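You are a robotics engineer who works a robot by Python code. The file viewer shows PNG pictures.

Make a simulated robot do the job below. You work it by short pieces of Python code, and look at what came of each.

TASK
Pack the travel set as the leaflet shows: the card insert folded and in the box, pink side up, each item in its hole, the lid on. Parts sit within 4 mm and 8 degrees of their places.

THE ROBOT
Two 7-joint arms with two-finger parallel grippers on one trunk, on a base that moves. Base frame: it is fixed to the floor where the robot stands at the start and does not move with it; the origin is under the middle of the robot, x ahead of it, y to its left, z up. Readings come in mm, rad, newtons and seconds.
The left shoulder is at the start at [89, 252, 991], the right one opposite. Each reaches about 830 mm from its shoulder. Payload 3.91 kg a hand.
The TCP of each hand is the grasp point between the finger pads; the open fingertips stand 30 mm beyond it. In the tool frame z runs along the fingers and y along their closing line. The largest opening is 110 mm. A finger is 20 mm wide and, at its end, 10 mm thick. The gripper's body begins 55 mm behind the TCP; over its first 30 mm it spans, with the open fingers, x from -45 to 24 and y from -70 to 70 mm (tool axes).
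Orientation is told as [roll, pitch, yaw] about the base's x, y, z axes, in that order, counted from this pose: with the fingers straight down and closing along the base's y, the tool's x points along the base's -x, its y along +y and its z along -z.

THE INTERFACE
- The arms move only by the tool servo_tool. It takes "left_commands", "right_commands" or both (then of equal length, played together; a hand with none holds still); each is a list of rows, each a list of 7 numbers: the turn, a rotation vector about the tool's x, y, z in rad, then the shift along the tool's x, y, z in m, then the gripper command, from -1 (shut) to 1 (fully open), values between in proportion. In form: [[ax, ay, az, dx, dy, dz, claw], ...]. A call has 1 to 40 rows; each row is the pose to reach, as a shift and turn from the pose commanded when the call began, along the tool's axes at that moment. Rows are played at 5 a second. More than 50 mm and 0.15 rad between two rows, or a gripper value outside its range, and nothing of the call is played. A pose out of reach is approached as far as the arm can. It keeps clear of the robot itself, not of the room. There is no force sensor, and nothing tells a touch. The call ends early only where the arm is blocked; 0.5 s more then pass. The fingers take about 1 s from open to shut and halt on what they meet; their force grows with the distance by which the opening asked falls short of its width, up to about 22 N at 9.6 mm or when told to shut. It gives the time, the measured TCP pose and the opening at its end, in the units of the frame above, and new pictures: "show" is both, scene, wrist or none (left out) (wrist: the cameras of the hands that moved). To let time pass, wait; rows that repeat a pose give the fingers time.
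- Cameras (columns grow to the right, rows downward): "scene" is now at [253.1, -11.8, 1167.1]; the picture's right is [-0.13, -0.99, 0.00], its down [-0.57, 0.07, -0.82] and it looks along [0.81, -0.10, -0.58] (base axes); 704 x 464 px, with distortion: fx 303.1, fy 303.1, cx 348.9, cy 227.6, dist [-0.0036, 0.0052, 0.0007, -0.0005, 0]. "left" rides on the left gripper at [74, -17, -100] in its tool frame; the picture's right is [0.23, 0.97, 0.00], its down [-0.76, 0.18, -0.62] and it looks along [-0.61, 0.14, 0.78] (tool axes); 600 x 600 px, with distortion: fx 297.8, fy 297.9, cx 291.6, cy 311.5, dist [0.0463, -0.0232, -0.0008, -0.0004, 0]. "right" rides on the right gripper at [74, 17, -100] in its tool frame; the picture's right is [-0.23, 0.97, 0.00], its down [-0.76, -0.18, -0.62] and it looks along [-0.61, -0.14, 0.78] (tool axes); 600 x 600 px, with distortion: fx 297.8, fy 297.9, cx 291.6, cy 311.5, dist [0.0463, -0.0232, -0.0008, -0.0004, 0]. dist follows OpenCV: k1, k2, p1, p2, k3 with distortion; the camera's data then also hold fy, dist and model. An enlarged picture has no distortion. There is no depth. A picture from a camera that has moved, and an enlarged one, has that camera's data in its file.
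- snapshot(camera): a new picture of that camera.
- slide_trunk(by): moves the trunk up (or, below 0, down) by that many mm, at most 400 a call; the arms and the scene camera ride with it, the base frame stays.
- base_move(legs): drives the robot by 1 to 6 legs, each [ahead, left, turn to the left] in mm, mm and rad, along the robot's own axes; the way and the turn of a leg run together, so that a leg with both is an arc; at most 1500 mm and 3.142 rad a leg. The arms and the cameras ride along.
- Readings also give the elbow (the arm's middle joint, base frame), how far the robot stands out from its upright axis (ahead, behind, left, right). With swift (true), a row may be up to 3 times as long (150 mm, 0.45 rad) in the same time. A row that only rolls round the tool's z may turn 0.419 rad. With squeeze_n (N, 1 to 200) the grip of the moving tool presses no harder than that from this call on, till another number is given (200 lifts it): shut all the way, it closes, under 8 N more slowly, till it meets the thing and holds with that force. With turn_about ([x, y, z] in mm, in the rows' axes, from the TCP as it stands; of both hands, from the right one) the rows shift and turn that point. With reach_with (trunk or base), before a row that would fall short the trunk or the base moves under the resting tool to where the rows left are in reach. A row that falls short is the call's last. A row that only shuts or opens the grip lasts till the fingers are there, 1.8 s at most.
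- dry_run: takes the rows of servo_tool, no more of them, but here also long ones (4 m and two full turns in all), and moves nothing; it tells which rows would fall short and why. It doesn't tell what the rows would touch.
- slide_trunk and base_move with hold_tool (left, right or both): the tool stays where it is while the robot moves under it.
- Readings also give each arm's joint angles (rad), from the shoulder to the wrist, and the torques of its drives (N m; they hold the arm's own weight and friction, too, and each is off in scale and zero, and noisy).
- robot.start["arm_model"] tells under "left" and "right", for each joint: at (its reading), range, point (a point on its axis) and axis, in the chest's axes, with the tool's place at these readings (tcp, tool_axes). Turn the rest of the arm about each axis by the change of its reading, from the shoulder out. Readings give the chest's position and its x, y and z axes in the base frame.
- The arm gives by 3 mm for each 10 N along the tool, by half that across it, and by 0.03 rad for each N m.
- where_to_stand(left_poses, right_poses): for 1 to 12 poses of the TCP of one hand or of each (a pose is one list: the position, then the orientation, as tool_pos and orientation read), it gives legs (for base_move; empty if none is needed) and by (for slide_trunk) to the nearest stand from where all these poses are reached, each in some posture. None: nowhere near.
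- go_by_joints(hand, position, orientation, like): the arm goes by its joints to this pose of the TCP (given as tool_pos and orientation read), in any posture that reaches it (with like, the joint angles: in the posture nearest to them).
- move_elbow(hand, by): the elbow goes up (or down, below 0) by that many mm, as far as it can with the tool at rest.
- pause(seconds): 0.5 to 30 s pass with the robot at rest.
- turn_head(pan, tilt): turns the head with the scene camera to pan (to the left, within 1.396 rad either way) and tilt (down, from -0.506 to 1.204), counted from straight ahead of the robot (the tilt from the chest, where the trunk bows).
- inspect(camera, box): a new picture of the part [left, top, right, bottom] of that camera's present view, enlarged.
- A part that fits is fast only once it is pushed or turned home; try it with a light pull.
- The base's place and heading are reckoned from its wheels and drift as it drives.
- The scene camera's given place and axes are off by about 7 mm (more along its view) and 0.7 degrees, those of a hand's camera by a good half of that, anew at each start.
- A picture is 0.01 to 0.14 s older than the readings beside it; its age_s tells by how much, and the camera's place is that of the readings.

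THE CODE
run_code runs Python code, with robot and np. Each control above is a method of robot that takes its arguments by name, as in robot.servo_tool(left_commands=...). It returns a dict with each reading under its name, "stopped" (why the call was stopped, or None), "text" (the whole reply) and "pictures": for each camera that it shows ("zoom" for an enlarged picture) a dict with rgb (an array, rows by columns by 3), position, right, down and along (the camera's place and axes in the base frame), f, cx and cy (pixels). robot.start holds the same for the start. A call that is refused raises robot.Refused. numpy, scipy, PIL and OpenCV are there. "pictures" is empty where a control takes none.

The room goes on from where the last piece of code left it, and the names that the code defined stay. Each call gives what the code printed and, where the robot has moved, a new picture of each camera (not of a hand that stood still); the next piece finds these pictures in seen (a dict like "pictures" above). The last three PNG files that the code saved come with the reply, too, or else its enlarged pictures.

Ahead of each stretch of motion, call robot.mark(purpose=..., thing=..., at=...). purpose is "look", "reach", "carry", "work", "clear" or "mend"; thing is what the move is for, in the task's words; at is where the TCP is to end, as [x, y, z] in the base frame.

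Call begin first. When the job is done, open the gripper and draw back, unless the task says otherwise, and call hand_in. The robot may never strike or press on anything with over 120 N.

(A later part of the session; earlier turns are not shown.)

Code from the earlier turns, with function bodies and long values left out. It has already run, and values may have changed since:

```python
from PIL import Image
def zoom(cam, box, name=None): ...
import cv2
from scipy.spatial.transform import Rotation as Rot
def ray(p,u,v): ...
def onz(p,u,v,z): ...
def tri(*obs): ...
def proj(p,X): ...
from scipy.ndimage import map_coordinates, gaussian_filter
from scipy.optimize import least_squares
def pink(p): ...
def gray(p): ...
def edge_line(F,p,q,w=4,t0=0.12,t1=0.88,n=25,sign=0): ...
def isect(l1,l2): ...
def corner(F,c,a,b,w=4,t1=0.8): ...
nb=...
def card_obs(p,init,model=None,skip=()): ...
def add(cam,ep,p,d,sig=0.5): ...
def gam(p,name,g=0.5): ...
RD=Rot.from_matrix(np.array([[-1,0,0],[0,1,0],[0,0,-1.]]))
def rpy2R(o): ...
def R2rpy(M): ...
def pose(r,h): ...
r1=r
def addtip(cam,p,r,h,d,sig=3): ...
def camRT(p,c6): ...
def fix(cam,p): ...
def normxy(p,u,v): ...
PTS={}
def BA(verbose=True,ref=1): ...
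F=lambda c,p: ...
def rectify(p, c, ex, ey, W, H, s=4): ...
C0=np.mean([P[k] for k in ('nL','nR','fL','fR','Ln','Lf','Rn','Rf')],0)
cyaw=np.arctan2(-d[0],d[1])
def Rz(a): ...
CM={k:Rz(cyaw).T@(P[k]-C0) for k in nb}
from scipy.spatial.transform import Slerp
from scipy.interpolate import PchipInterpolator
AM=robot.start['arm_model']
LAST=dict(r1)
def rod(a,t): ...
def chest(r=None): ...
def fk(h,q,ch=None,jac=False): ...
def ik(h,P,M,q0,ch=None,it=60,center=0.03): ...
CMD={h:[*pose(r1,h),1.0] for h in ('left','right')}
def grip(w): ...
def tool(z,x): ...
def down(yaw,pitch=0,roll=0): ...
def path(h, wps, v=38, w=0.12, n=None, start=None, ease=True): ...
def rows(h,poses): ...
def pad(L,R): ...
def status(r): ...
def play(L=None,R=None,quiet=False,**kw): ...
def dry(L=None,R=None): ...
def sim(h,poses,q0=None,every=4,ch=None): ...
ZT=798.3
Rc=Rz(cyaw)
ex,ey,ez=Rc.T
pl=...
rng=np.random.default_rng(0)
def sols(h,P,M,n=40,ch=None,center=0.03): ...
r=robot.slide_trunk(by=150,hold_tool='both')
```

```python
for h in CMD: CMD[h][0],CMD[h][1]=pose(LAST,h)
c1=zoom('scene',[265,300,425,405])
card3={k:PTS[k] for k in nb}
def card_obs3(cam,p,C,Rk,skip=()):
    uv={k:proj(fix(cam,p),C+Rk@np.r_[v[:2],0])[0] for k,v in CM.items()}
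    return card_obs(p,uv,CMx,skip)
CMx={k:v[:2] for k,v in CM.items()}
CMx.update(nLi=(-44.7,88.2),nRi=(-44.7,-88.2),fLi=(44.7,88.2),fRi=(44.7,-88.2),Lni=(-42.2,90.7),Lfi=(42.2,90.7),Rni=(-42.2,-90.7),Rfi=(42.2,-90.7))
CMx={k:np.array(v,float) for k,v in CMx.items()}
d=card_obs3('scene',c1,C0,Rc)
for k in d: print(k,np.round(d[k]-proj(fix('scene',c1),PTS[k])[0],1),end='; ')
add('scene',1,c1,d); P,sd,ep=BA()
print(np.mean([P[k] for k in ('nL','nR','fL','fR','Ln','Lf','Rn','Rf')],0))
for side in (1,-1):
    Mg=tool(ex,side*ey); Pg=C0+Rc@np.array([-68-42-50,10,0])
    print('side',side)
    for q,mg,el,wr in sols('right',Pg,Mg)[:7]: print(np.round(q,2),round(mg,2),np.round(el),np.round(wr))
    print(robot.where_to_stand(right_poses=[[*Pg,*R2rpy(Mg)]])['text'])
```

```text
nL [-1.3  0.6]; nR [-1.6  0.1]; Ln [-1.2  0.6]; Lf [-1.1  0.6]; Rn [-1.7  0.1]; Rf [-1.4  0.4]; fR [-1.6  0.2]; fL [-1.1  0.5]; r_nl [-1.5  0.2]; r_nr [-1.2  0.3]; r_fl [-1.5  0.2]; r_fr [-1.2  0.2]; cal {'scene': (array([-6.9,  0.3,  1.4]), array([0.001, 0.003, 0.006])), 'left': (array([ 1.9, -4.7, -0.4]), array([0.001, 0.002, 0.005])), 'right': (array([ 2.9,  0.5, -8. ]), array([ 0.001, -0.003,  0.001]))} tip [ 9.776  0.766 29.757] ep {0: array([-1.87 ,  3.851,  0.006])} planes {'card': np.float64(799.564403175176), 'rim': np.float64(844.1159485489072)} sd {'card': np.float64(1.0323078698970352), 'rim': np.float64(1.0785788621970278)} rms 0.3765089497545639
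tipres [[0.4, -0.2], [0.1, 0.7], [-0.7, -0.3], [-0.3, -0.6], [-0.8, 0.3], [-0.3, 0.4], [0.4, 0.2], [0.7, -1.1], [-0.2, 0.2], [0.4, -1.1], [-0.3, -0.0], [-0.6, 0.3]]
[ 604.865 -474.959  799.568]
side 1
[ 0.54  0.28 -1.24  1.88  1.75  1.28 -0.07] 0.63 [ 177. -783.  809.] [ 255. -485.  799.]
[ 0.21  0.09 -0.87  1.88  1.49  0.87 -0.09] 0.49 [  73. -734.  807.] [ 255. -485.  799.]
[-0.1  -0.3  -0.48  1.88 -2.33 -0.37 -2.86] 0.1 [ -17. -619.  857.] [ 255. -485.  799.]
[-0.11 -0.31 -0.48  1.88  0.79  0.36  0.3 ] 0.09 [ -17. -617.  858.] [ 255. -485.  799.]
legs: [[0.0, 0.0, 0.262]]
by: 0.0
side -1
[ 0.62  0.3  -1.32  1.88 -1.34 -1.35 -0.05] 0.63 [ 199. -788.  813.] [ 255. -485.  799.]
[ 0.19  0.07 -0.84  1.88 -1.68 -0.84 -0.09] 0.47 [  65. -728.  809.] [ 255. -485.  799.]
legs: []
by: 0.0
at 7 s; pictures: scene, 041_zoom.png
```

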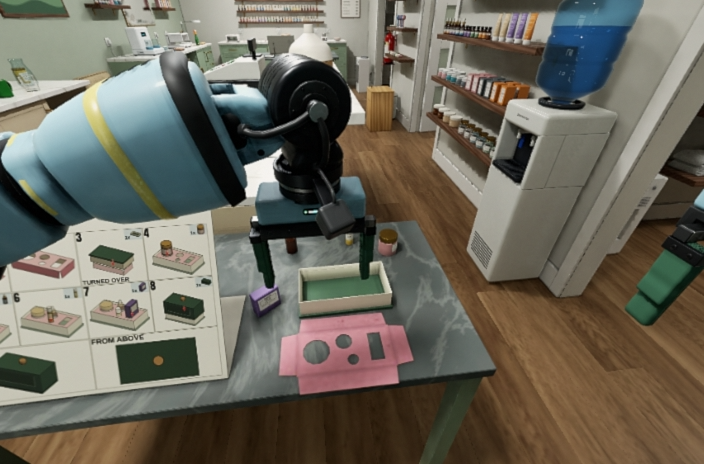

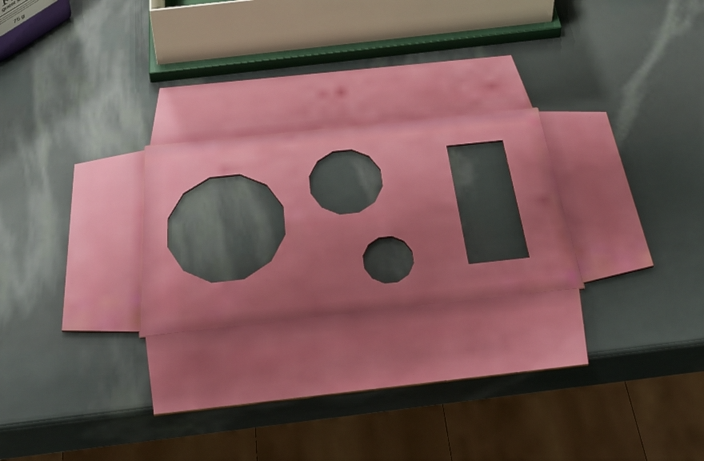

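```python
C0=np.mean([P[k] for k in ('nL','nR','fL','fR','Ln','Lf','Rn','Rf')],0)
q0=np.array(LAST['right_joint angles'])
for side,seed in ((-1,[0.62,0.3,-1.32,1.88,-1.34,-1.35,-0.05]),(1,[0.54,0.28,-1.24,1.88,1.75,1.28,-0.07])):
    Mg=tool(ex,side*ey); Pw=np.array([440,-540,880.])
    q1,e,ea,ps=ik('right',Pw,Mg,seed);print(side,q1,e)
    for s in np.linspace(0,1,9):
        p,m,J,ps=fk('right',q0+(q1-q0)*s,jac=True);print('  ',np.round(p),np.round(m[:,2],2),'elb',np.round(ps[3]),'wr',np.round(ps[5]))
    Pg=C0+Rc@np.array([-110,10,0]);Kc=np.array([590,-490,950.])
    def Rx(a): return Rot.from_euler('x',a).as_matrix()
    Mrel=Rc.T@Mg
    st=[Pw,Mg,0]
    wp=[(Pg-ex*40,Mg,0),(Pg,Mg,0),(Pg+[0,0,60],Mg,0),(Kc+Rc@Rx(np.pi/2)@[-42,10,0],Rc@Rx(np.pi/2)@Mrel,0),(Kc+Rc@[-42,10,0],Mg,0)]
    sim('right',path('right',wp,start=st),q1,every=6)
    print(robot.where_to_stand(right_poses=[[*Pw,*R2rpy(Mg)]]+[[*w[0],*R2rpy(w[1])] for w in wp])['text'])
print(ik('left',np.array([660,-470,1040.]),down(cyaw),LAST['left_joint angles'])[:3])
```

```text
-1 [ 0.375  0.406 -1.026  2.269 -1.304 -1.148 -0.326] 2.8421709430404007e-13
   [ 436. -796. 1122.] [-0. -0. -1.] elb [ 201. -996. 1314.] wr [ 437. -796. 1312.]
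   [ 477. -868. 1048.] [ 0.14 -0.1  -0.98] elb [  200. -1030.  1246.] wr [ 450. -849. 1235.]
   [ 499. -913.  967.] [ 0.26 -0.2  -0.94] elb [  197. -1048.  1172.] wr [ 451. -874. 1146.]
   [ 510. -923.  888.] [ 0.38 -0.28 -0.88] elb [  190. -1049.  1096.] wr [ 439. -870. 1055.]
   [ 514. -895.  822.] [ 0.52 -0.3  -0.8 ] elb [  182. -1032.  1022.] wr [ 415. -837.  974.]
   [ 511. -830.  780.] [ 0.68 -0.26 -0.69] elb [  171. -1000.   954.] wr [ 383. -780.  910.]
   [ 501. -738.  772.] [ 0.84 -0.16 -0.52] elb [ 159. -954.  896.] wr [ 343. -707.  871.]
   [ 479. -635.  805.] [ 0.95 -0.04 -0.3 ] elb [ 146. -896.  850.] wr [ 298. -627.  862.]
   [ 440. -540.  880.] [ 1.    0.06 -0.  ] elb [ 133. -829.  819.] wr [ 250. -551.  880.]
right 0 [ 440. -530.  868.] [ 0.35  0.37 -1.02  2.22 -1.34 -1.12 -0.3 ] e 0.0 0.0 elb [ 125. -818.  815.] wr [ 250. -541.  868.]
right 6 [ 495. -471.  867.] [ 0.49  0.16 -0.98  2.01 -1.28 -1.07 -0.29] e 0.0 0.0 elb [ 164. -749.  803.] wr [ 305. -482.  867.]
right 12 [ 521. -481.  934.] [ 0.56  0.12 -0.9   2.14 -1.09 -1.08  0.16] e 0.0 0.0 elb [ 188. -733.  804.] wr [ 331. -492.  934.]
right 18 [ 548. -492.  960.] [ 0.63  0.11 -0.83  2.16 -0.97 -1.09  0.79] e 0.0 0.0 elb [ 213. -730.  809.] wr [ 358. -503.  960.]
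right 24 [ 548. -491.  959.] [ 0.73  0.19 -0.92  2.16 -0.94 -1.2   0.34] e 0.0 0.0 elb [ 245. -752.  819.] wr [ 358. -502.  959.]
right 30 [ 548. -486.  954.] [ 0.75  0.2  -0.96  2.14 -0.95 -1.22 -0.33] e 0.0 0.0 elb [ 251. -754.  822.] wr [ 358. -496.  954.]
right 33 [ 548. -482.  950.] [ 0.74  0.18 -0.96  2.12 -0.97 -1.21 -0.57] e 0.0 0.0 elb [ 247. -750.  820.] wr [ 358. -493.  950.]
solution.py:74: UserWarning: Gimbal lock detected. Setting third angle to zero since it is not possible to uniquely determine all angles.
legs: []
by: 0.0
1 [ 0.294  0.356 -0.946  2.268  1.812  1.054 -0.354] 2.0495186137532011e-13
   [ 436. -796. 1122.] [-0. -0. -1.] elb [ 201. -996. 1314.] wr [ 437. -796. 1312.]
   [ 469. -780. 1058.] [ 0.1   0.36 -0.93] elb [  201. -1030.  1244.] wr [ 450. -849. 1234.]
   [ 495. -753. 1004.] [ 0.23  0.64 -0.74] elb [  197. -1048.  1168.] wr [ 451. -874. 1144.]
   [ 512. -721.  960.] [ 0.39  0.78 -0.48] elb [  189. -1048.  1090.] wr [ 438. -870. 1052.]
   [ 519. -686.  926.] [ 0.56  0.8  -0.23] elb [  176. -1030.  1015.] wr [ 413. -837.  970.]
   [ 516. -650.  901.] [ 0.72  0.69 -0.03] elb [ 161. -996.  946.] wr [ 379. -781.  906.]
   [ 502. -613.  885.] [0.86 0.5  0.09] elb [ 143. -947.  888.] wr [ 338. -708.  868.]
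   [ 476. -576.  878.] [0.96 0.27 0.1 ] elb [ 125. -886.  844.] wr [ 294. -628.  859.]
   [ 440. -540.  880.] [1.   0.06 0.  ] elb [ 107. -816.  816.] wr [ 250. -551.  880.]
right 0 [ 440. -530.  868.] [ 0.27  0.32 -0.93  2.22  1.77  1.02 -0.32] e 0.0 0.0 elb [  99. -804.  814.] wr [ 250. -541.  868.]
right 6 [ 495. -471.  867.] [ 0.39  0.09 -0.88  2.01  1.81  0.94 -0.33] e 0.0 0.0 elb [ 132. -729.  801.] wr [ 305. -482.  867.]
right 12 [ 521. -481.  934.] [ 0.5   0.07 -0.84  2.14  2.03  1.01  0.12] e 0.0 0.0 elb [ 168. -718.  802.] wr [ 331. -492.  934.]
right 18 [ 548. -492.  960.] [ 0.59  0.07 -0.79  2.16  2.17  1.04  0.75] e 0.0 0.0 elb [ 199. -718.  806.] wr [ 358. -503.  960.]
right 24 [ 548. -491.  959.] [ 0.66  0.13 -0.86  2.16  2.18  1.12  0.28] e 0.0 0.0 elb [ 222. -736.  811.] wr [ 358. -502.  959.]
right 30 [ 548. -486.  954.] [ 0.66  0.13 -0.87  2.13  2.16  1.12 -0.41] e 0.0 0.0 elb [ 223. -735.  811.] wr [ 358. -496.  954.]
right 33 [ 548. -482.  950.] [ 0.65  0.11 -0.87  2.12  2.14  1.1  -0.64] e 0.0 0.0 elb [ 218. -730.  810.] wr [ 358. -493.  950.]
legs: [[0.0, 150.0, 0.0]]
by: 100.0
(array([ 2.239, -0.148, -1.63 ,  0.719, -1.375,  1.66 , -2.291]), np.float64(1.1368683772161603e-13), np.float64(3.074739051553887e-16))
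at 7 s; pictures: scene
```

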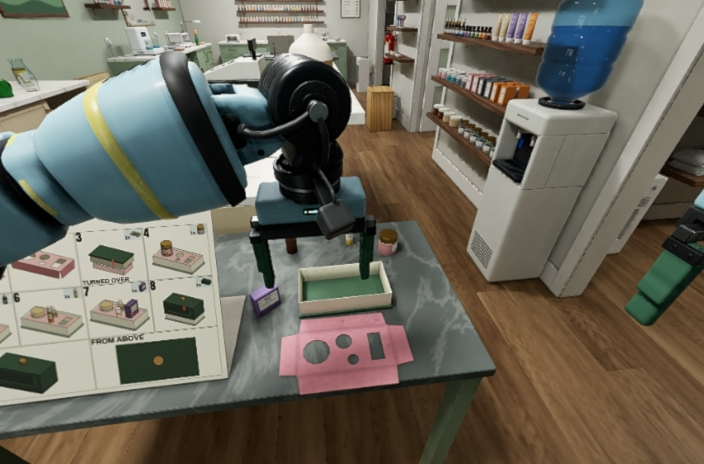

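```python
import warnings; warnings.filterwarnings('ignore')
for side in (1,-1):
    Mg=tool(ex,side*ey)
    for Pp in (Pg-ex*40,Pg,np.array([548,-482,950.])):
        print(side,np.round(Pp),robot.where_to_stand(right_poses=[[*Pp,*R2rpy(Mg)]])['text'].replace('\n',' '))
        dry(R=[[Pp,Mg,0]])
Mg=tool(ex,ey)
q1,e,ea,ps=ik('right',Pg-ex*30+[0,-20,20],Mg,[0.54,0.28,-1.24,1.88,1.75,1.28,-0.07])
pj=[[*fk('right',q0+(q1-q0)*s),0] for s in np.linspace(0,1,30)[1:]]
dry(R=pj)
for p_,m_,_ in pj[10::2]:
    tips=[p_+m_@np.array([0,s*65,30]) for s in (1,-1)];print(np.round(p_),[np.round(t) for t in tips])
```

```text
1 [ 455. -473.  800.] legs: [[0.0, 0.0, 0.262]] by: 0.0
dry: right hand would fall short: row 1 (row 1: joint 4 at its end (1 is at the shoulder); short by 340.0 mm and 1.553 rad; the last pose is in reach with the trunk moved by -50.0 mm; with reach_with the robot looks for a place from which the rows are in reach)
1 [ 494. -471.  800.] legs: [[0.0, 0.0, 0.262]] by: 0.0
dry: right hand would fall short: row 1 (row 1: joint 4 at its end (1 is at the shoulder); short by 329.0 mm and 1.484 rad; the last pose is in reach with the trunk moved by 50.0 mm; with reach_with the robot looks for a place from which the rows are in reach)
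1 [ 548. -482.  950.] legs: [] by: -200.0
dry: right hand would fall short: row 1 (row 1: joint 4 at its end (1 is at the shoulder); short by 225.0 mm and 1.257 rad; another posture of the arm reaches the last pose; with reach_with the robot looks for a place from which the rows are in reach)
-1 [ 455. -473.  800.] legs: [] by: 0.0
dry: right hand would fall short: row 1 (row 1: joint 4 at its end (1 is at the shoulder); short by 346.0 mm and 1.571 rad; another posture of the arm reaches the last pose; with reach_with the robot looks for a place from which the rows are in reach)
-1 [ 494. -471.  800.] legs: [] by: 0.0
dry: right hand would fall short: row 1 (row 1: joint 4 at its end (1 is at the shoulder); short by 331.0 mm and 1.501 rad; another posture of the arm reaches the last pose; with reach_with the robot looks for a place from which the rows are in reach)
-1 [ 548. -482.  950.] legs: [] by: 0.0
dry: right hand would fall short: row 1 (row 1: joint 2, 4, 6 at its end (1 is at the shoulder); short by 162.0 mm and 0.908 rad; another posture of the arm reaches the last pose; with reach_with the robot looks for a place from which the rows are in reach)
dry: right hand would fall short: row 13, 14, 15, 16, 17, 18, 19, 20, 21, 22, 23, 24, 25, 26, 27, 28, 29 (row 13: joint 1, 5 at its end (1 is at the shoulder); short by 9.0 mm and 0.035 rad; the last pose is in reach with the trunk moved by -50.0 mm; with reach_with the robot looks for a place from which the rows are in reach)
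[ 548. -756.  947.] [array([ 557., -696.,  985.]), array([ 568., -772.,  880.])]
[ 557. -740.  917.] [array([ 568., -687.,  963.]), array([ 580., -750.,  850.])]
[ 561. -721.  888.] [array([ 575., -674.,  941.]), array([ 588., -725.,  822.])]
[ 561. -697.  862.] [array([ 576., -657.,  919.]), array([ 590., -698.,  797.])]
[ 555. -669.  840.] [array([ 573., -636.,  900.]), array([ 586., -668.,  775.])]
[ 545. -637.  822.] [array([ 565., -611.,  885.]), array([ 578., -635.,  758.])]
[ 531. -603.  811.] [array([ 553., -582.,  876.]), array([ 564., -601.,  747.])]
[ 512. -566.  806.] [array([ 537., -552.,  872.]), array([ 545., -564.,  743.])]
[ 490. -529.  809.] [array([ 517., -521.,  875.]), array([ 522., -527.,  745.])]
[ 465. -493.  820.] [array([ 494., -491.,  885.]), array([ 494., -491.,  755.])]
at 7 s; pictures: scene
```

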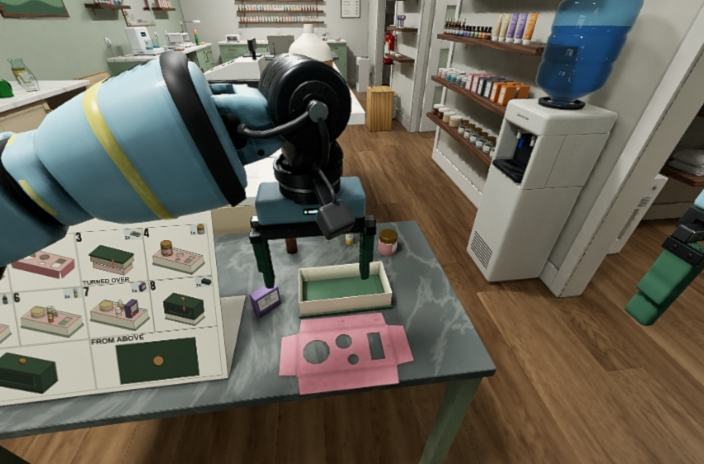

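```python
TY=0.069; TR=Rz(TY); TC=np.array([547.,-722,ZT])  # near right corner of the table
def table_clear(X):
    Y=(np.atleast_2d(X)-TC)@TR
    d=np.maximum(np.maximum(np.array([0,0,-40])-Y,Y-np.array([480,945,0])),0);return np.linalg.norm(d,axis=1).min()
HP=np.array([[x,y,z] for x in (-10,10) for y in (-65,65) for z in (30,-10,-50)]+[[x,y,z] for x in (-45,30) for y in (-72,0,72) for z in (-55,-90,-120)]+[[90,17,-100]],float)
Mg=tool(ex,-ey)
for Pw in ([440,-540,880],[420,-560,900],[420,-580,930],[430,-560,950],[400,-600,900]):
    Pw=np.array(Pw,float);q1,e,ea,ps=ik('right',Pw,Mg,[0.5,0.4,-1.2,2.2,-1.34,-1.3,-0.2])
    cl=[];dev=[];zz=[]
    for s in np.linspace(0,1,30):
        p_,m_=fk('right',q0+(q1-q0)*s);cl.append(table_clear(p_+HP@m_.T));zz.append(p_[2])
        a=CMD['right'][0];u=(Pw-a)/np.linalg.norm(Pw-a);dev.append(np.linalg.norm(np.cross(p_-a,u)))
    print(Pw,np.round(q1,2),round(e,1),'clear',round(min(cl)),'dev',round(max(dev)),'sink',round(Pw[2]-min(zz)))
Mg=tool(ex,ey)
for Pw in ([440,-540,880],[420,-560,900],[420,-580,930],[430,-560,950],[400,-600,900]):
    Pw=np.array(Pw,float);q1,e,ea,ps=ik('right',Pw,Mg,[0.5,0.4,-1.2,2.2,1.75,1.3,-0.2])
    cl=[];dev=[];zz=[]
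    for s in np.linspace(0,1,30):
        p_,m_=fk('right',q0+(q1-q0)*s);cl.append(table_clear(p_+HP@m_.T));zz.append(p_[2])
        a=CMD['right'][0];u=(Pw-a)/np.linalg.norm(Pw-a);dev.append(np.linalg.norm(np.cross(p_-a,u)))
    print(Pw,np.round(q1,2),round(e,1),'clear',round(min(cl)),'dev',round(max(dev)),'sink',round(Pw[2]-min(zz)))
```

```text
[ 440. -540.  880.] [ 0.34  0.39 -1.    2.27 -1.31 -1.11 -0.34] 0.0 clear 23 dev 296 sink 111
[ 420. -560.  900.] [ 0.28  0.44 -0.98  2.39 -1.32 -1.12 -0.38] 0.0 clear 33 dev 283 sink 118
[ 420. -580.  930.] [ 0.27  0.48 -0.94  2.5  -1.24 -1.13 -0.47] 0.0 clear 54 dev 264 sink 124
[ 430. -560.  950.] [ 0.32  0.37 -0.94  2.5  -1.19 -1.14 -0.61] 0.0 clear 49 dev 269 sink 143
[ 400. -600.  900.] [ 0.2   0.59 -0.96  2.47 -1.36 -1.13 -0.28] 0.0 clear 60 dev 268 sink 103
[ 440. -540.  880.] [ 0.29  0.35 -0.94  2.27  1.81  1.05 -0.36] 0.0 clear 23 dev 105 sink 3
[ 420. -560.  900.] [ 0.24  0.41 -0.94  2.38  1.81  1.07 -0.4 ] 0.0 clear 49 dev 93 sink 1
[ 420. -580.  930.] [ 0.24  0.46 -0.92  2.5   1.9   1.1  -0.49] 0.0 clear 86 dev 74 sink 0
[ 430. -560.  950.] [ 0.3   0.35 -0.92  2.5   1.95  1.11 -0.62] 0.0 clear 101 dev 75 sink 0
[ 400. -600.  900.] [ 0.16  0.57 -0.93  2.47  1.78  1.1  -0.29] 0.0 clear 62 dev 84 sink 0
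at 7 s; pictures: none, as the robot has not moved
```

```python
Mg=tool(ex,ey); Pw=np.array([425,-565,912.])
q1,e,ea,ps=ik('right',Pw,Mg,[0.4,0.45,-1.1,2.3,1.8,1.2,-0.4],center=0.0)
print(q1,e)
robot.mark(purpose="reach", thing="card insert", at=[float(x) for x in Pg])
r=robot.go_by_joints(hand='right',position=[float(x) for x in Pw],orientation=[float(x) for x in R2rpy(Mg)],like=[float(x) for x in q1])
LAST.update({k:v for k,v in r.items() if k!='pictures'});CMD['right'][0],CMD['right'][1]=Pw,Mg
status(r)
```

```text
[ 0.381  0.494 -1.052  2.421  1.881  1.22  -0.393] 1.1368683772161603e-13
left [ 552.8 -438.3 1069.8] rpy [-0.001, 0.001, 0.074] w 109.8 err [-0.1  0.3  1.8] [ 0.    -0.002  0.   ] q [ 2.2   0.18 -1.42  1.46 -1.43  1.77 -1.84] elb [426.3, -165.2, 1192.9]
right [ 424.7 -565.2  912.5] rpy [1.574, -0.002, -1.515] w 109.9 err [-0.3 -0.2  0.5] [-0.002 -0.003 -0.   ] q [ 1.29  0.56 -1.94  2.41  2.14  1.98 -0.04] elb [359.6, -859.7, 926.9]
t 14.2 stopped None chest [100.0, -471.1, 1145.4]
at 14 s; pictures: scene, right
```

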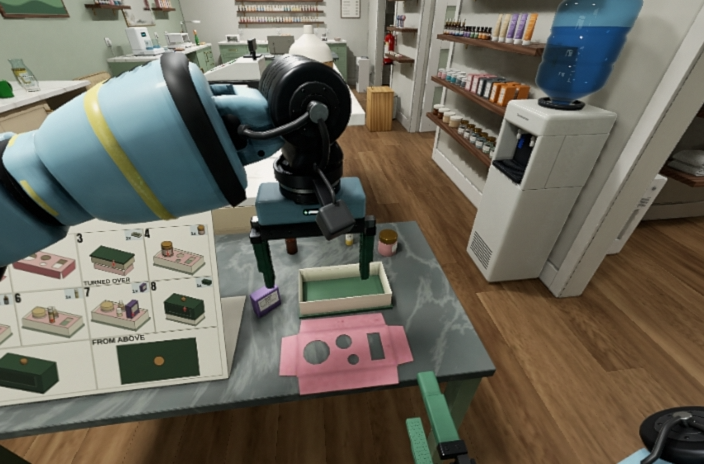

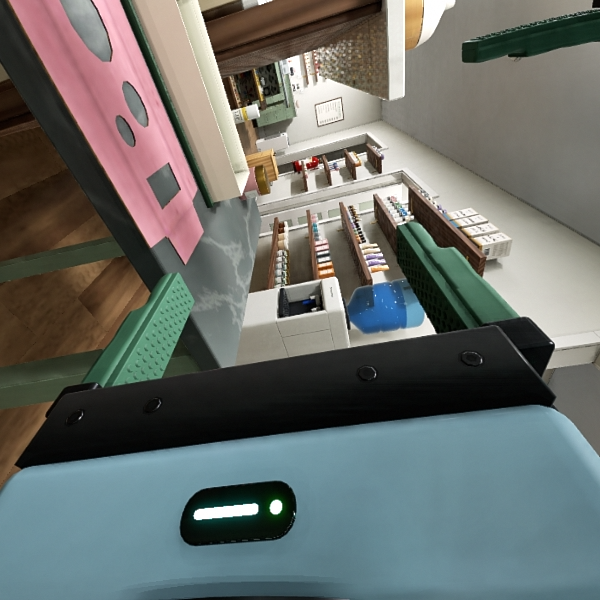

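```python
c2=zoom('right',[110,130,270,290])
uv={k:proj(fix('right',c2),PTS[k])[0] for k in nb}
d=card_obs3('right',c2,C0,Rc,skip=('nL','Ln','Lf','fL'))
for k in d: print(k,np.round(d[k]-uv[k],1),end='; ')
add('right',1,c2,d,0.8); P,sd,ep=BA()
C0=np.mean([P[k] for k in ('nL','nR','fL','fR','Ln','Lf','Rn','Rf')],0);print(C0)
DR=68
Pg=C0+Rc@np.array([-DR-42,10,-0.5])
pr=path('right',[(Pg+Rc@[-35,-15,15],Mg,grip(50)),(Pg,Mg,grip(44))],v=30)
Pl=C0+Rc@np.array([35,0,29.8])
CMD['left'][0],CMD['left'][1]=pose(LAST,'left')
pl=path('left',[(Pl+[-10,0,50],down(cyaw),grip(54)),(Pl+[0,0,7],None,None)])
dry(L=pl,R=pr)
```

```text
cal {'scene': (array([-6.9,  0.3,  1.4]), array([0.001, 0.003, 0.006])), 'left': (array([ 1.9, -4.7, -0.4]), array([0.001, 0.002, 0.005])), 'right': (array([ 2.9,  0.5, -8. ]), array([ 0.001, -0.003,  0.001]))} tip [ 9.776  0.766 29.757] ep {0: array([-1.87 ,  3.851,  0.006])} planes {'card': np.float64(799.56441076633), 'rim': np.float64(844.1159556163631)} sd {'card': np.float64(1.0323125041524377), 'rim': np.float64(1.078581596134895)} rms 0.3765088806168278
tipres [[0.4, -0.2], [0.1, 0.7], [-0.7, -0.3], [-0.3, -0.6], [-0.8, 0.3], [-0.3, 0.4], [0.4, 0.2], [0.7, -1.1], [-0.2, 0.2], [0.4, -1.1], [-0.3, -0.0], [-0.6, 0.3]]
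[ 604.865 -474.959  799.568]
dry: every row is in reach
at 14 s; pictures: scene, 064_zoom.png
```

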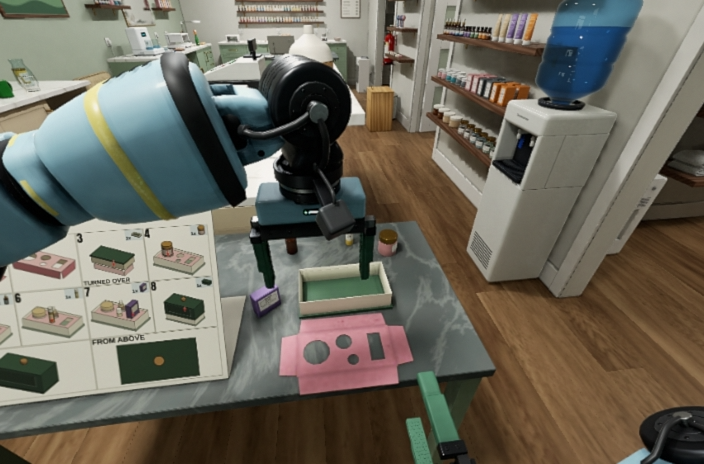

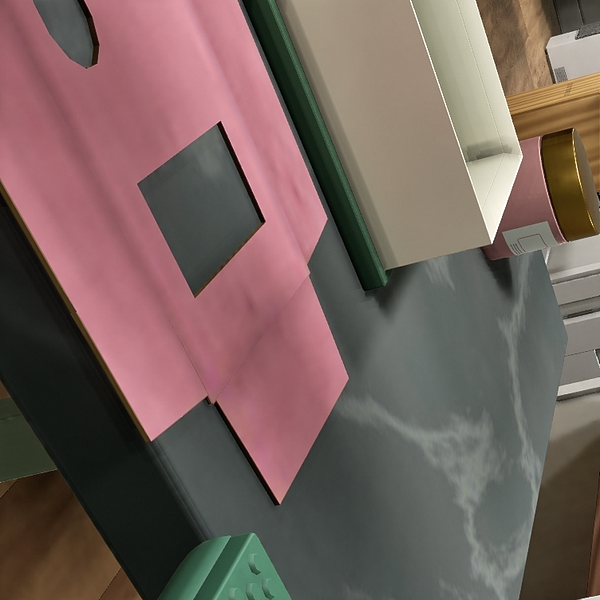

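```python
print({k:np.round(v,0).tolist() for k,v in uv.items()})
init={'nR':(151,440),'Rn':(280,503),'Rf':(349,378),'fR':(327,219),'r_nl':(138,184),'r_nr':(196,297),'r_fl':(222,121),'r_fr':(266,222)}
d=card_obs(c2,init,CMx,skip=('nL','Ln','Lf','fL'))
for k in d: print(k,np.round(d[k],1),np.round(d[k]-uv[k],1),end='; ')
add('right',1,c2,d,0.8); add('right',1,c2,{'b_nr':(491,245),'b_fr':(523,155)},1.0); P,sd,ep=BA()
C0=np.mean([P[k] for k in ('nL','nR','fL','fR','Ln','Lf','Rn','Rf')],0);print(C0)
```

```text
{'nL': [-596.0, -825.0], 'nR': [147.0, 454.0], 'Ln': [-604.0, -1176.0], 'Lf': [-215.0, -887.0], 'Rn': [277.0, 515.0], 'Rf': [347.0, 387.0], 'fR': [326.0, 227.0], 'fL': [8.0, -541.0], 'r_nl': [134.0, 195.0], 'r_nr': [191.0, 308.0], 'r_fl': [218.0, 131.0], 'r_fr': [263.0, 230.0]}
nR [150.6 441.5] [  3.2 -13. ]; Rn [279.5 504.3] [  2.4 -11.1]; Rf [348.7 377.8] [ 1.6 -9.1]; fR [327.5 218.5] [ 1.2 -8.6]; r_nl [136.6 183.3] [  2.5 -11.5]; r_nr [194.5 297.7] [  3.1 -10.4]; r_fl [220.1 120.4] [  1.7 -10.1]; r_fr [265.1 221.1] [ 2.3 -9. ]; cal {'scene': (array([-7. , -0.5,  1.8]), array([0.002, 0.002, 0.006])), 'left': (array([ 1.8, -4.5, -0.5]), array([-0.002,  0.003,  0.004])), 'right': (array([ 2.8,  1. , -8.1]), array([ 0.   , -0.002,  0.001]))} tip [ 9.721  0.483 28.638] ep {0: array([-2.056,  3.511,  0.006])} planes {'card': np.float64(800.1088376093871), 'rim': np.float64(844.6830047085665)} sd {'card': np.float64(0.577078011700235), 'rim': np.float64(0.6473148346740376)} rms 0.41057456968435274
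tipres [[0.3, -0.2], [0.1, 0.6], [-0.6, -0.2], [-0.3, -0.8], [-1.0, -0.0], [-0.5, 0.0], [0.3, -0.2], [0.6, -1.5], [0.2, 0.3], [0.8, -1.0], [-0.2, -0.0], [-0.5, 0.4]]
[ 606.224 -474.574  800.116]
at 14 s; pictures: none, as the robot has not moved
```

```python
Pg=C0+Rc@np.array([-DR-42,10,-0.7])
pr=path('right',[(Pg+Rc@[-35,-15,15],Mg,grip(50)),(Pg,Mg,grip(44))],v=30)
Pl=C0+Rc@np.array([35,0,30])
pl=path('left',[(Pl+[-10,0,50],down(cyaw),grip(54)),(Pl+[0,0,6],None,None)])
robot.mark(purpose="reach", thing="card insert", at=[float(x) for x in Pl])
r=play(L=pl,R=pr)
```

```text
left [ 641.6 -472.9  835.7] rpy [0.002, 0.0, 0.059] w 53.8 err [ 0.4 -0.3 -0.4] [0.002 0.    0.003] q [ 1.85 -0.1  -1.63  0.85 -1.68  1.42 -2.2 ] elb [428.5, -257.8, 1076.1]
right [ 496.  -469.7  798.6] rpy [1.573, -0.002, -1.515] w 44.7 err [ 0.2  1.1 -0.8] [-0.002 -0.002 -0.   ] q [ 1.02  0.32 -1.63  1.79  2.11  1.59  0.11] elb [313.0, -784.4, 860.3]
t 16.4 stopped None chest [99.9, -471.1, 1145.7]
at 16 s; pictures: scene, right, left
```

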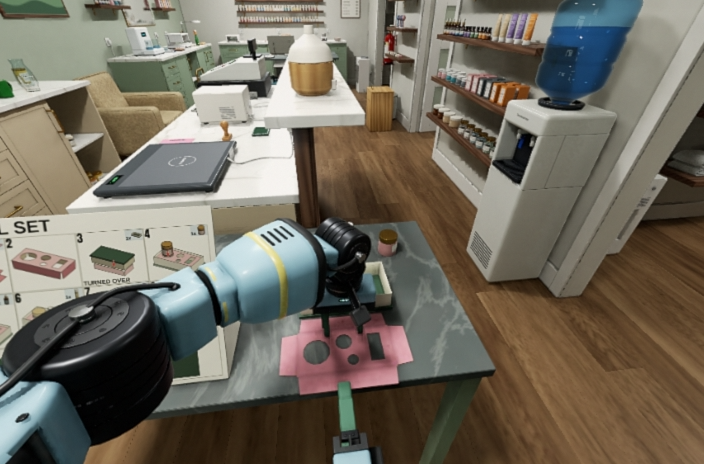

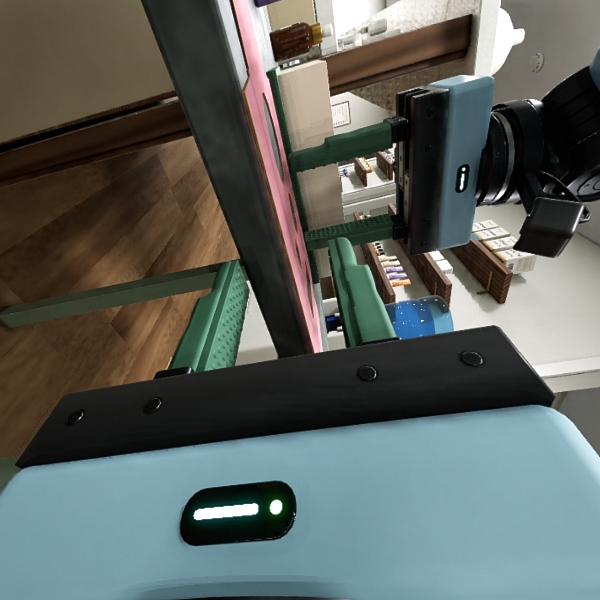

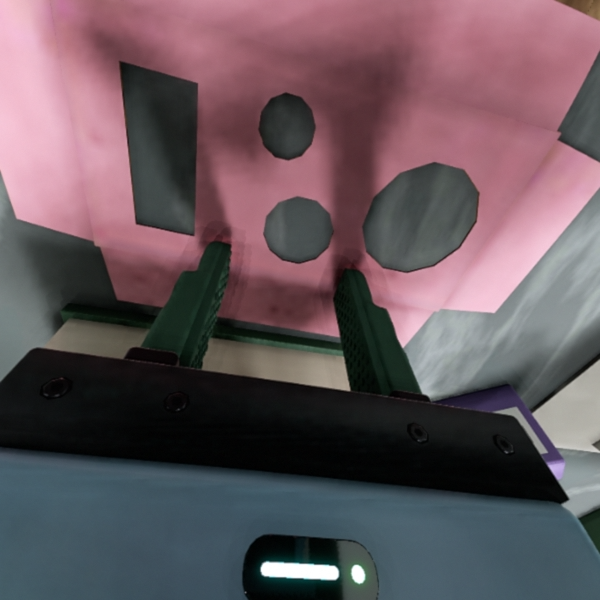

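```python
c3=zoom('left',[0,0,360,360])
uv={k:proj(fix('left',c3),PTS[k])[0] for k in nb}
init={k:uv[k] for k in ('r_nl','r_nr','r_fl','r_fr','Rf','fR')}
d=card_obs(c3,init,CMx,skip=('nL','Ln','Lf','nR','Rn','fL'))
for k in d: print(k,np.round(d[k],1),np.round(d[k]-uv[k],1),end='; ')
add('left',1,c3,d,0.7); P,sd,ep=BA()
C0=np.mean([P[k] for k in ('nL','nR','fL','fR','Ln','Lf','Rn','Rf')],0);print(C0)
c4=zoom('right',[240,130,370,260])
def draw(cam,p,polys,name,g=0.8):
    im=(255*(p['rgb']/255.)**g).astype(np.uint8).copy();q=fix(cam,p)
    for poly,col in polys:
        U=proj(q,np.array(poly,float));cv2.polylines(im,[np.round(U*16).astype(np.int32)],len(poly)>2,col,1,cv2.LINE_AA,4)
    Image.fromarray(im).save(name)
Pm,Mm=pose(LAST,'left')
polys=[([Pm+Mm@np.array([x,s*y,30]) for x,y in ((10,27),(10,37),(-10,37),(-10,27))],(255,255,0)) for s in (1,-1)]
polys+=[([C0+Rc@np.r_[CMx[k],0] for k in ('nL','nR','nRi','Rni','Rn','Rf','Rfi','fRi','fR','fL','fLi','Lfi','Lf','Ln','Lni','nLi')],(0,255,255))]
draw('right',c4,polys,'a.png')
```

```text
fR [198.9 499.6] [-3.6 -0.6]; r_fl [325.2 394.4] [-2.8 -2. ]; r_fr [230.7 374.8] [-3.4 -2.4]; cal {'scene': (array([-7. , -0.5,  2.1]), array([0.001, 0.003, 0.006])), 'left': (array([ 2. , -4.4, -0.2]), array([-0.   ,  0.002,  0.004])), 'right': (array([ 2.8,  0.9, -7.8]), array([ 0.   , -0.002,  0.001]))} tip [ 9.701  0.395 28.711] ep {0: array([-2.104,  4.144,  0.006])} planes {'card': np.float64(800.4471437986696), 'rim': np.float64(844.9322014740652)} sd {'card': np.float64(0.5286939137354917), 'rim': np.float64(0.6186346879909272)} rms 0.4171418259793857
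tipres [[0.2, -0.3], [-0.1, 0.4], [-0.6, -0.3], [-0.3, -0.7], [-1.0, -0.0], [-0.5, -0.0], [0.2, -0.2], [0.5, -1.5], [0.0, 0.1], [0.6, -1.1], [-0.6, -0.1], [-0.9, 0.4]]
[ 605.813 -474.887  800.452]
at 16 s; pictures: a.png
```

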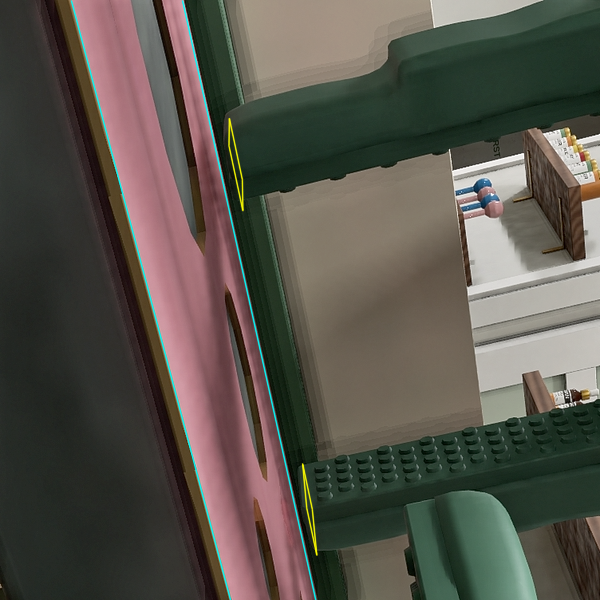

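```python
Pp=CMD['left'][0].copy();Pp[2]=828.9
robot.mark(purpose="work", thing="card insert", at=[float(x) for x in Pp-ex*DR])
r=play(L=path('left',[(Pp,None,None)],n=3))
e=r['left_tool_pos'][2]-Pp[2];print('give',e,r['left_joint torques'])
if 0.5<e<3.5:
    r=play(L=path('left',[(Pp-ex*DR,None,None)],v=10))
```

```text
left [ 642.5 -471.8  832.1] rpy [0.001, -0.001, 0.059] w 53.8 err [1.3 0.8 3.2] [ 0.001 -0.001  0.003] q [ 1.85 -0.1  -1.63  0.84 -1.69  1.41 -2.2 ] elb [424.8, -257.1, 1073.4]
right [ 496.8 -469.5  799.1] rpy [1.574, -0.002, -1.516] w 44.7 err [ 1.   1.3 -0.3] [-0.002 -0.003 -0.001] q [ 1.02  0.32 -1.63  1.79  2.11  1.59  0.11] elb [313.0, -784.4, 860.3]
t 17.2 stopped None chest [100.4, -470.5, 1145.9]
give 3.2000000000000455 [18.94, -2.09, 5.02, 0.32, -0.12, -0.36, -0.2]
left [ 574.6 -475.7  830.6] rpy [0.0, -0.007, 0.061] w 53.8 err [1.3 0.7 1.7] [ 0.    -0.007  0.005] q [ 1.85  0.04 -1.66  1.26 -1.73  1.42 -1.92] elb [426.7, -210.1, 1071.6]
right [ 497.1 -469.5  798.8] rpy [1.572, -0.001, -1.516] w 44.7 err [ 1.3  1.3 -0.6] [-0.001 -0.001 -0.001] q [ 1.02  0.32 -1.63  1.79  2.11  1.59  0.11] elb [313.9, -783.2, 859.4]
t 19.3 stopped None chest [100.9, -470.5, 1145.8]
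at 19 s; pictures: scene, left
```

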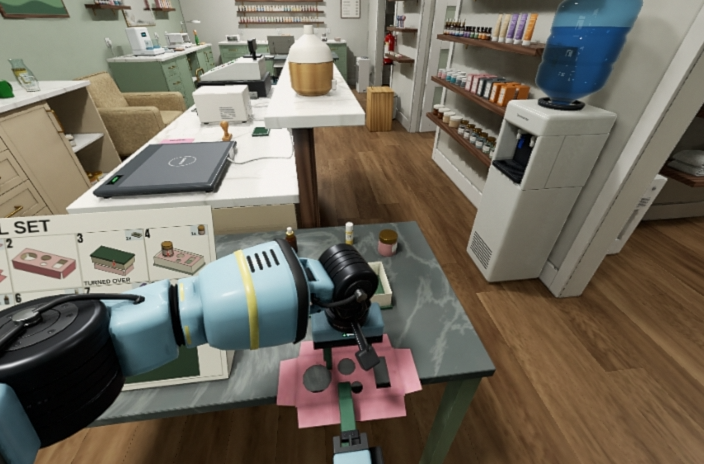

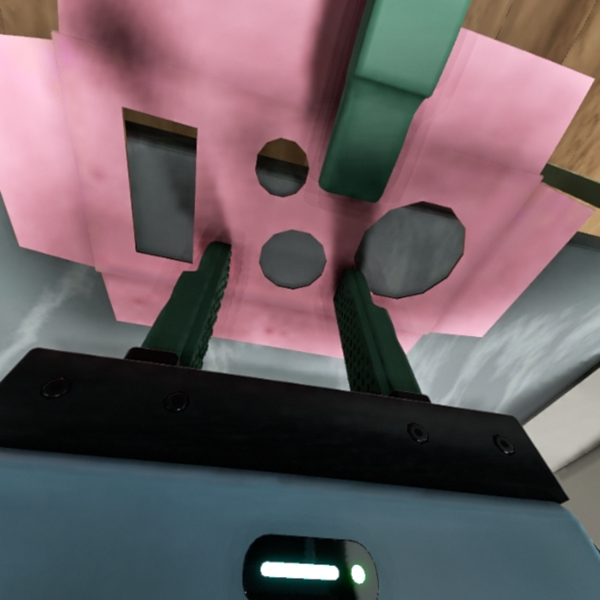

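```python
def ngon(c,r,n=12):
    a=(np.arange(n)+.5)*2*np.pi/n;return np.c_[c[0]+r/np.cos(np.pi/n)*np.cos(a),c[1]+r/np.cos(np.pi/n)*np.sin(a),np.zeros(n)]
HOLE={'jar':(0,54.8),'drop':(15.9,1.6),'lip':(-23.1,-12.5),'soap':(0,-58.2)}
HOLES=[ngon(HOLE['jar'],24.9),ngon(HOLE['drop'],15.75),ngon(HOLE['lip'],10.25),np.array([[-28.9,-71,0],[28.9,-71,0],[28.9,-45.3,0],[-28.9,-45.3,0]])]
DECK=np.array([[-44.7,-90.7,0],[44.7,-90.7,0],[44.7,90.7,0],[-44.7,90.7,0]])
FL={'far':(np.array([1.,0,0]),44.7,88.2,84.7),'near':(np.array([-1.,0,0]),44.7,88.2,84.7),'left':(np.array([0,1.,0]),90.7,42.2,38.6),'right':(np.array([0,-1.,0]),90.7,42.2,38.6)}
def flap(k,deg):
    u,h,a,b=FL[k];t=np.cross([0,0,1],u);th=np.radians(deg);d=u*np.cos(th)-np.array([0,0,1])*np.sin(th)
    o=u*h
    return np.array([o+t*a,o+t*b+d*31.3,o-t*b+d*31.3,o-t*a])
def samples(polys,step=3,closed=True):
    X=[];T=[]
    for pl in polys:
        n=len(pl)
        for i in range(n if closed else n-1):
            a,b=pl[i],pl[(i+1)%n];L=np.linalg.norm(b-a);m=max(1,int(L/step))
            for s in (np.arange(m)+.5)/m*0.8+0.1: X.append(a+(b-a)*s);T.append((b-a)/L)
    return np.array(X),np.array(T)
def fit_edges(views,X,T,C,R,dof=(0,1,5),ws=(30,12,6,3),field=pink,sign=-1,minr=1.0,prior=None):
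    # views: (cam,pic); the field falls towards the left of the edge direction when sign=-1 (seen from above)
    Fs=[field(p) for c,p in views];Q=[fix(c,p) for c,p in views];C=np.array(C,float);dof=list(dof)
    for w in ws:
        data=[]
        for q,Fi in zip(Q,Fs):
            W=C+X@R.T;U=proj(q,W);U2=proj(q,W+T@R.T*0.5);t=U2-U;t/=np.linalg.norm(t,axis=1)[:,None];n=np.c_[t[:,1],-t[:,0]]
            s=np.arange(-w,w+.01,0.5);Pp=U[:,None,:]+s[None,:,None]*n[:,None,:]
            ok=(Pp.min((1,2))>1)&(Pp[...,0].max(1)<Fi.shape[1]-2)&(Pp[...,1].max(1)<Fi.shape[0]-2)
            v=map_coordinates(Fi,[Pp[...,1],Pp[...,0]],order=1);g=np.gradient(v,axis=1);g=np.abs(g) if sign==0 else g*sign
            i=g.argmax(1);gm=g.max(1);ok&=(gm>minr)&(i>0)&(i<len(s)-1)
            wt=np.maximum(g-0.5*gm[:,None],0)*(np.abs(s[None]-s[i][:,None])<=2);off=(wt*s).sum(1)/(wt.sum(1)+1e-9)
            data.append((q,X[ok],(U+off[:,None]*n)[ok],n[ok]))
        def upd(x):
            d=np.zeros(6);d[dof]=x;return C+d[:3],Rot.from_rotvec(d[3:]/100).as_matrix()@R
        def res(x):
            c,r_=upd(x);return np.concatenate([((proj(q,c+Xi@r_.T)-U)*n).sum(1) for q,Xi,U,n in data if len(Xi)])
        s=least_squares(res,np.zeros(len(dof)),loss='cauchy',f_scale=max(0.7,w/5));C,R=upd(s.x)
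    e=res(s.x*0) if False else s.fun
    return C,R,(len(e),round(float(np.median(np.abs(e))),2))
HX,HT=samples(HOLES)
def card_polys(C,R,ang={}):
    return [(C+pl@R.T,(0,255,255)) for pl in HOLES+[DECK]]+[(C+flap(k,ang.get(k,0))@R.T,(255,255,0)) for k in FL]
d1=zoom('left',[80,20,520,400])
Ck,Rk,q=fit_edges([('left',d1)],HX,HT,C0-ex*56,Rc)
print(Ck,R2rpy(Rk@RD.as_matrix()),q)
Pr,Mr=pose(LAST,'right');print('right TCP in card',Rk.T@(Pr-Ck))
draw('left',d1,card_polys(Ck,Rk),'a.png')
d2=zoom('right',[130,60,430,360]);draw('right',d2,card_polys(Ck,Rk),'b.png')
```

```text
[ 553.019 -477.859  800.452] [0.    0.    0.046] (133, 0.5)
right TCP in card [-55.472  10.943  -1.652]
at 19 s; pictures: a.png, b.png
```

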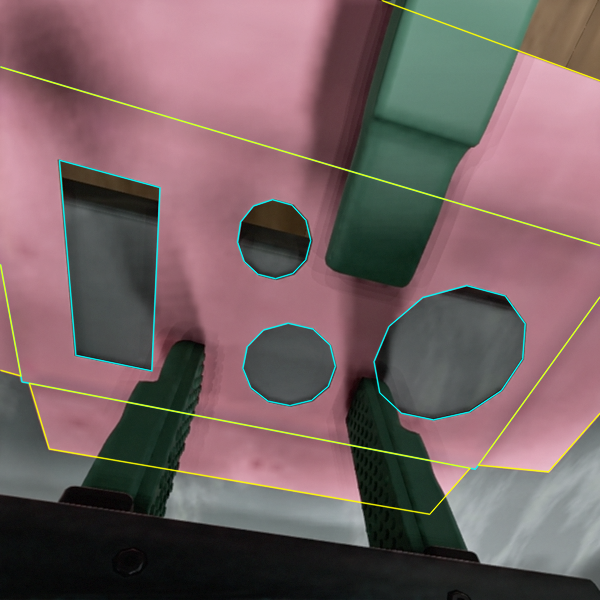

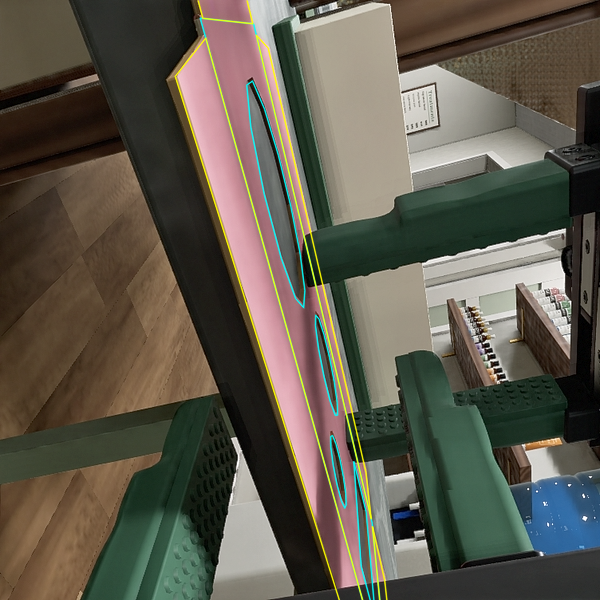

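```python
Pp=CMD['left'][0]-ex*13
robot.mark(purpose="work", thing="card insert", at=[float(x) for x in Pp])
r=play(L=path('left',[(Pp,None,None)],n=4),R=path('right',[(CMD['right'][0]+[0,0,1.0],None,grip(14))],n=4))
d1=zoom('left',[80,20,520,400])
Ck,Rk,q=fit_edges([('left',d1)],HX,HT,Ck-ex*11,Rk);print(Ck,R2rpy(Rk@RD.as_matrix()),q)
Pr,Mr=pose(LAST,'right');print('right TCP in card',Rk.T@(Pr-Ck))
robot.mark(purpose="reach", thing="card insert", at=[float(x) for x in CMD['right'][0]])
r=play(R=[[CMD['right'][0],CMD['right'][1],-1.0]])
d2=zoom('right',[130,60,430,360]);draw('right',d2,card_polys(Ck,Rk),'b.png')
```

```text
left [ 562.5 -476.2  831.3] rpy [0.0, -0.006, 0.061] w 53.8 err [2.2 1.  2.4] [ 0.    -0.006  0.005] q [ 1.85  0.06 -1.66  1.33 -1.74  1.42 -1.87] elb [427.1, -201.8, 1071.4]
right [ 495.5 -469.5  799.8] rpy [1.573, 0.0, -1.515] w 14.0 err [-0.3  1.3 -0.6] [ 0.    -0.002 -0.   ] q [ 1.02  0.32 -1.63  1.79  2.11  1.59  0.11] elb [313.9, -783.2, 859.4]
t 20.4 stopped None chest [100.9, -470.6, 1145.8]
[ 542.943 -477.626  800.452] [0.    0.    0.059] (131, 0.39)
right TCP in card [-46.878  10.923  -0.652]
left [ 562.4 -476.2  831.3] rpy [0.001, -0.008, 0.06] w 53.8 err [2.1 1.  2.4] [ 0.001 -0.008  0.004] q [ 1.85  0.06 -1.66  1.33 -1.74  1.42 -1.87] elb [427.3, -201.7, 1070.5]
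right [ 495.7 -469.7  800.1] rpy [1.573, 0.0, -1.515] w 1.4 err [-0.1  1.1 -0.3] [ 0.    -0.002 -0.   ] q [ 1.02  0.32 -1.63  1.79  2.11  1.59  0.11] elb [313.9, -783.2, 859.4]
t 20.9 stopped None chest [100.8, -470.6, 1145.8]
at 21 s; pictures: scene, right, left, b.png
```

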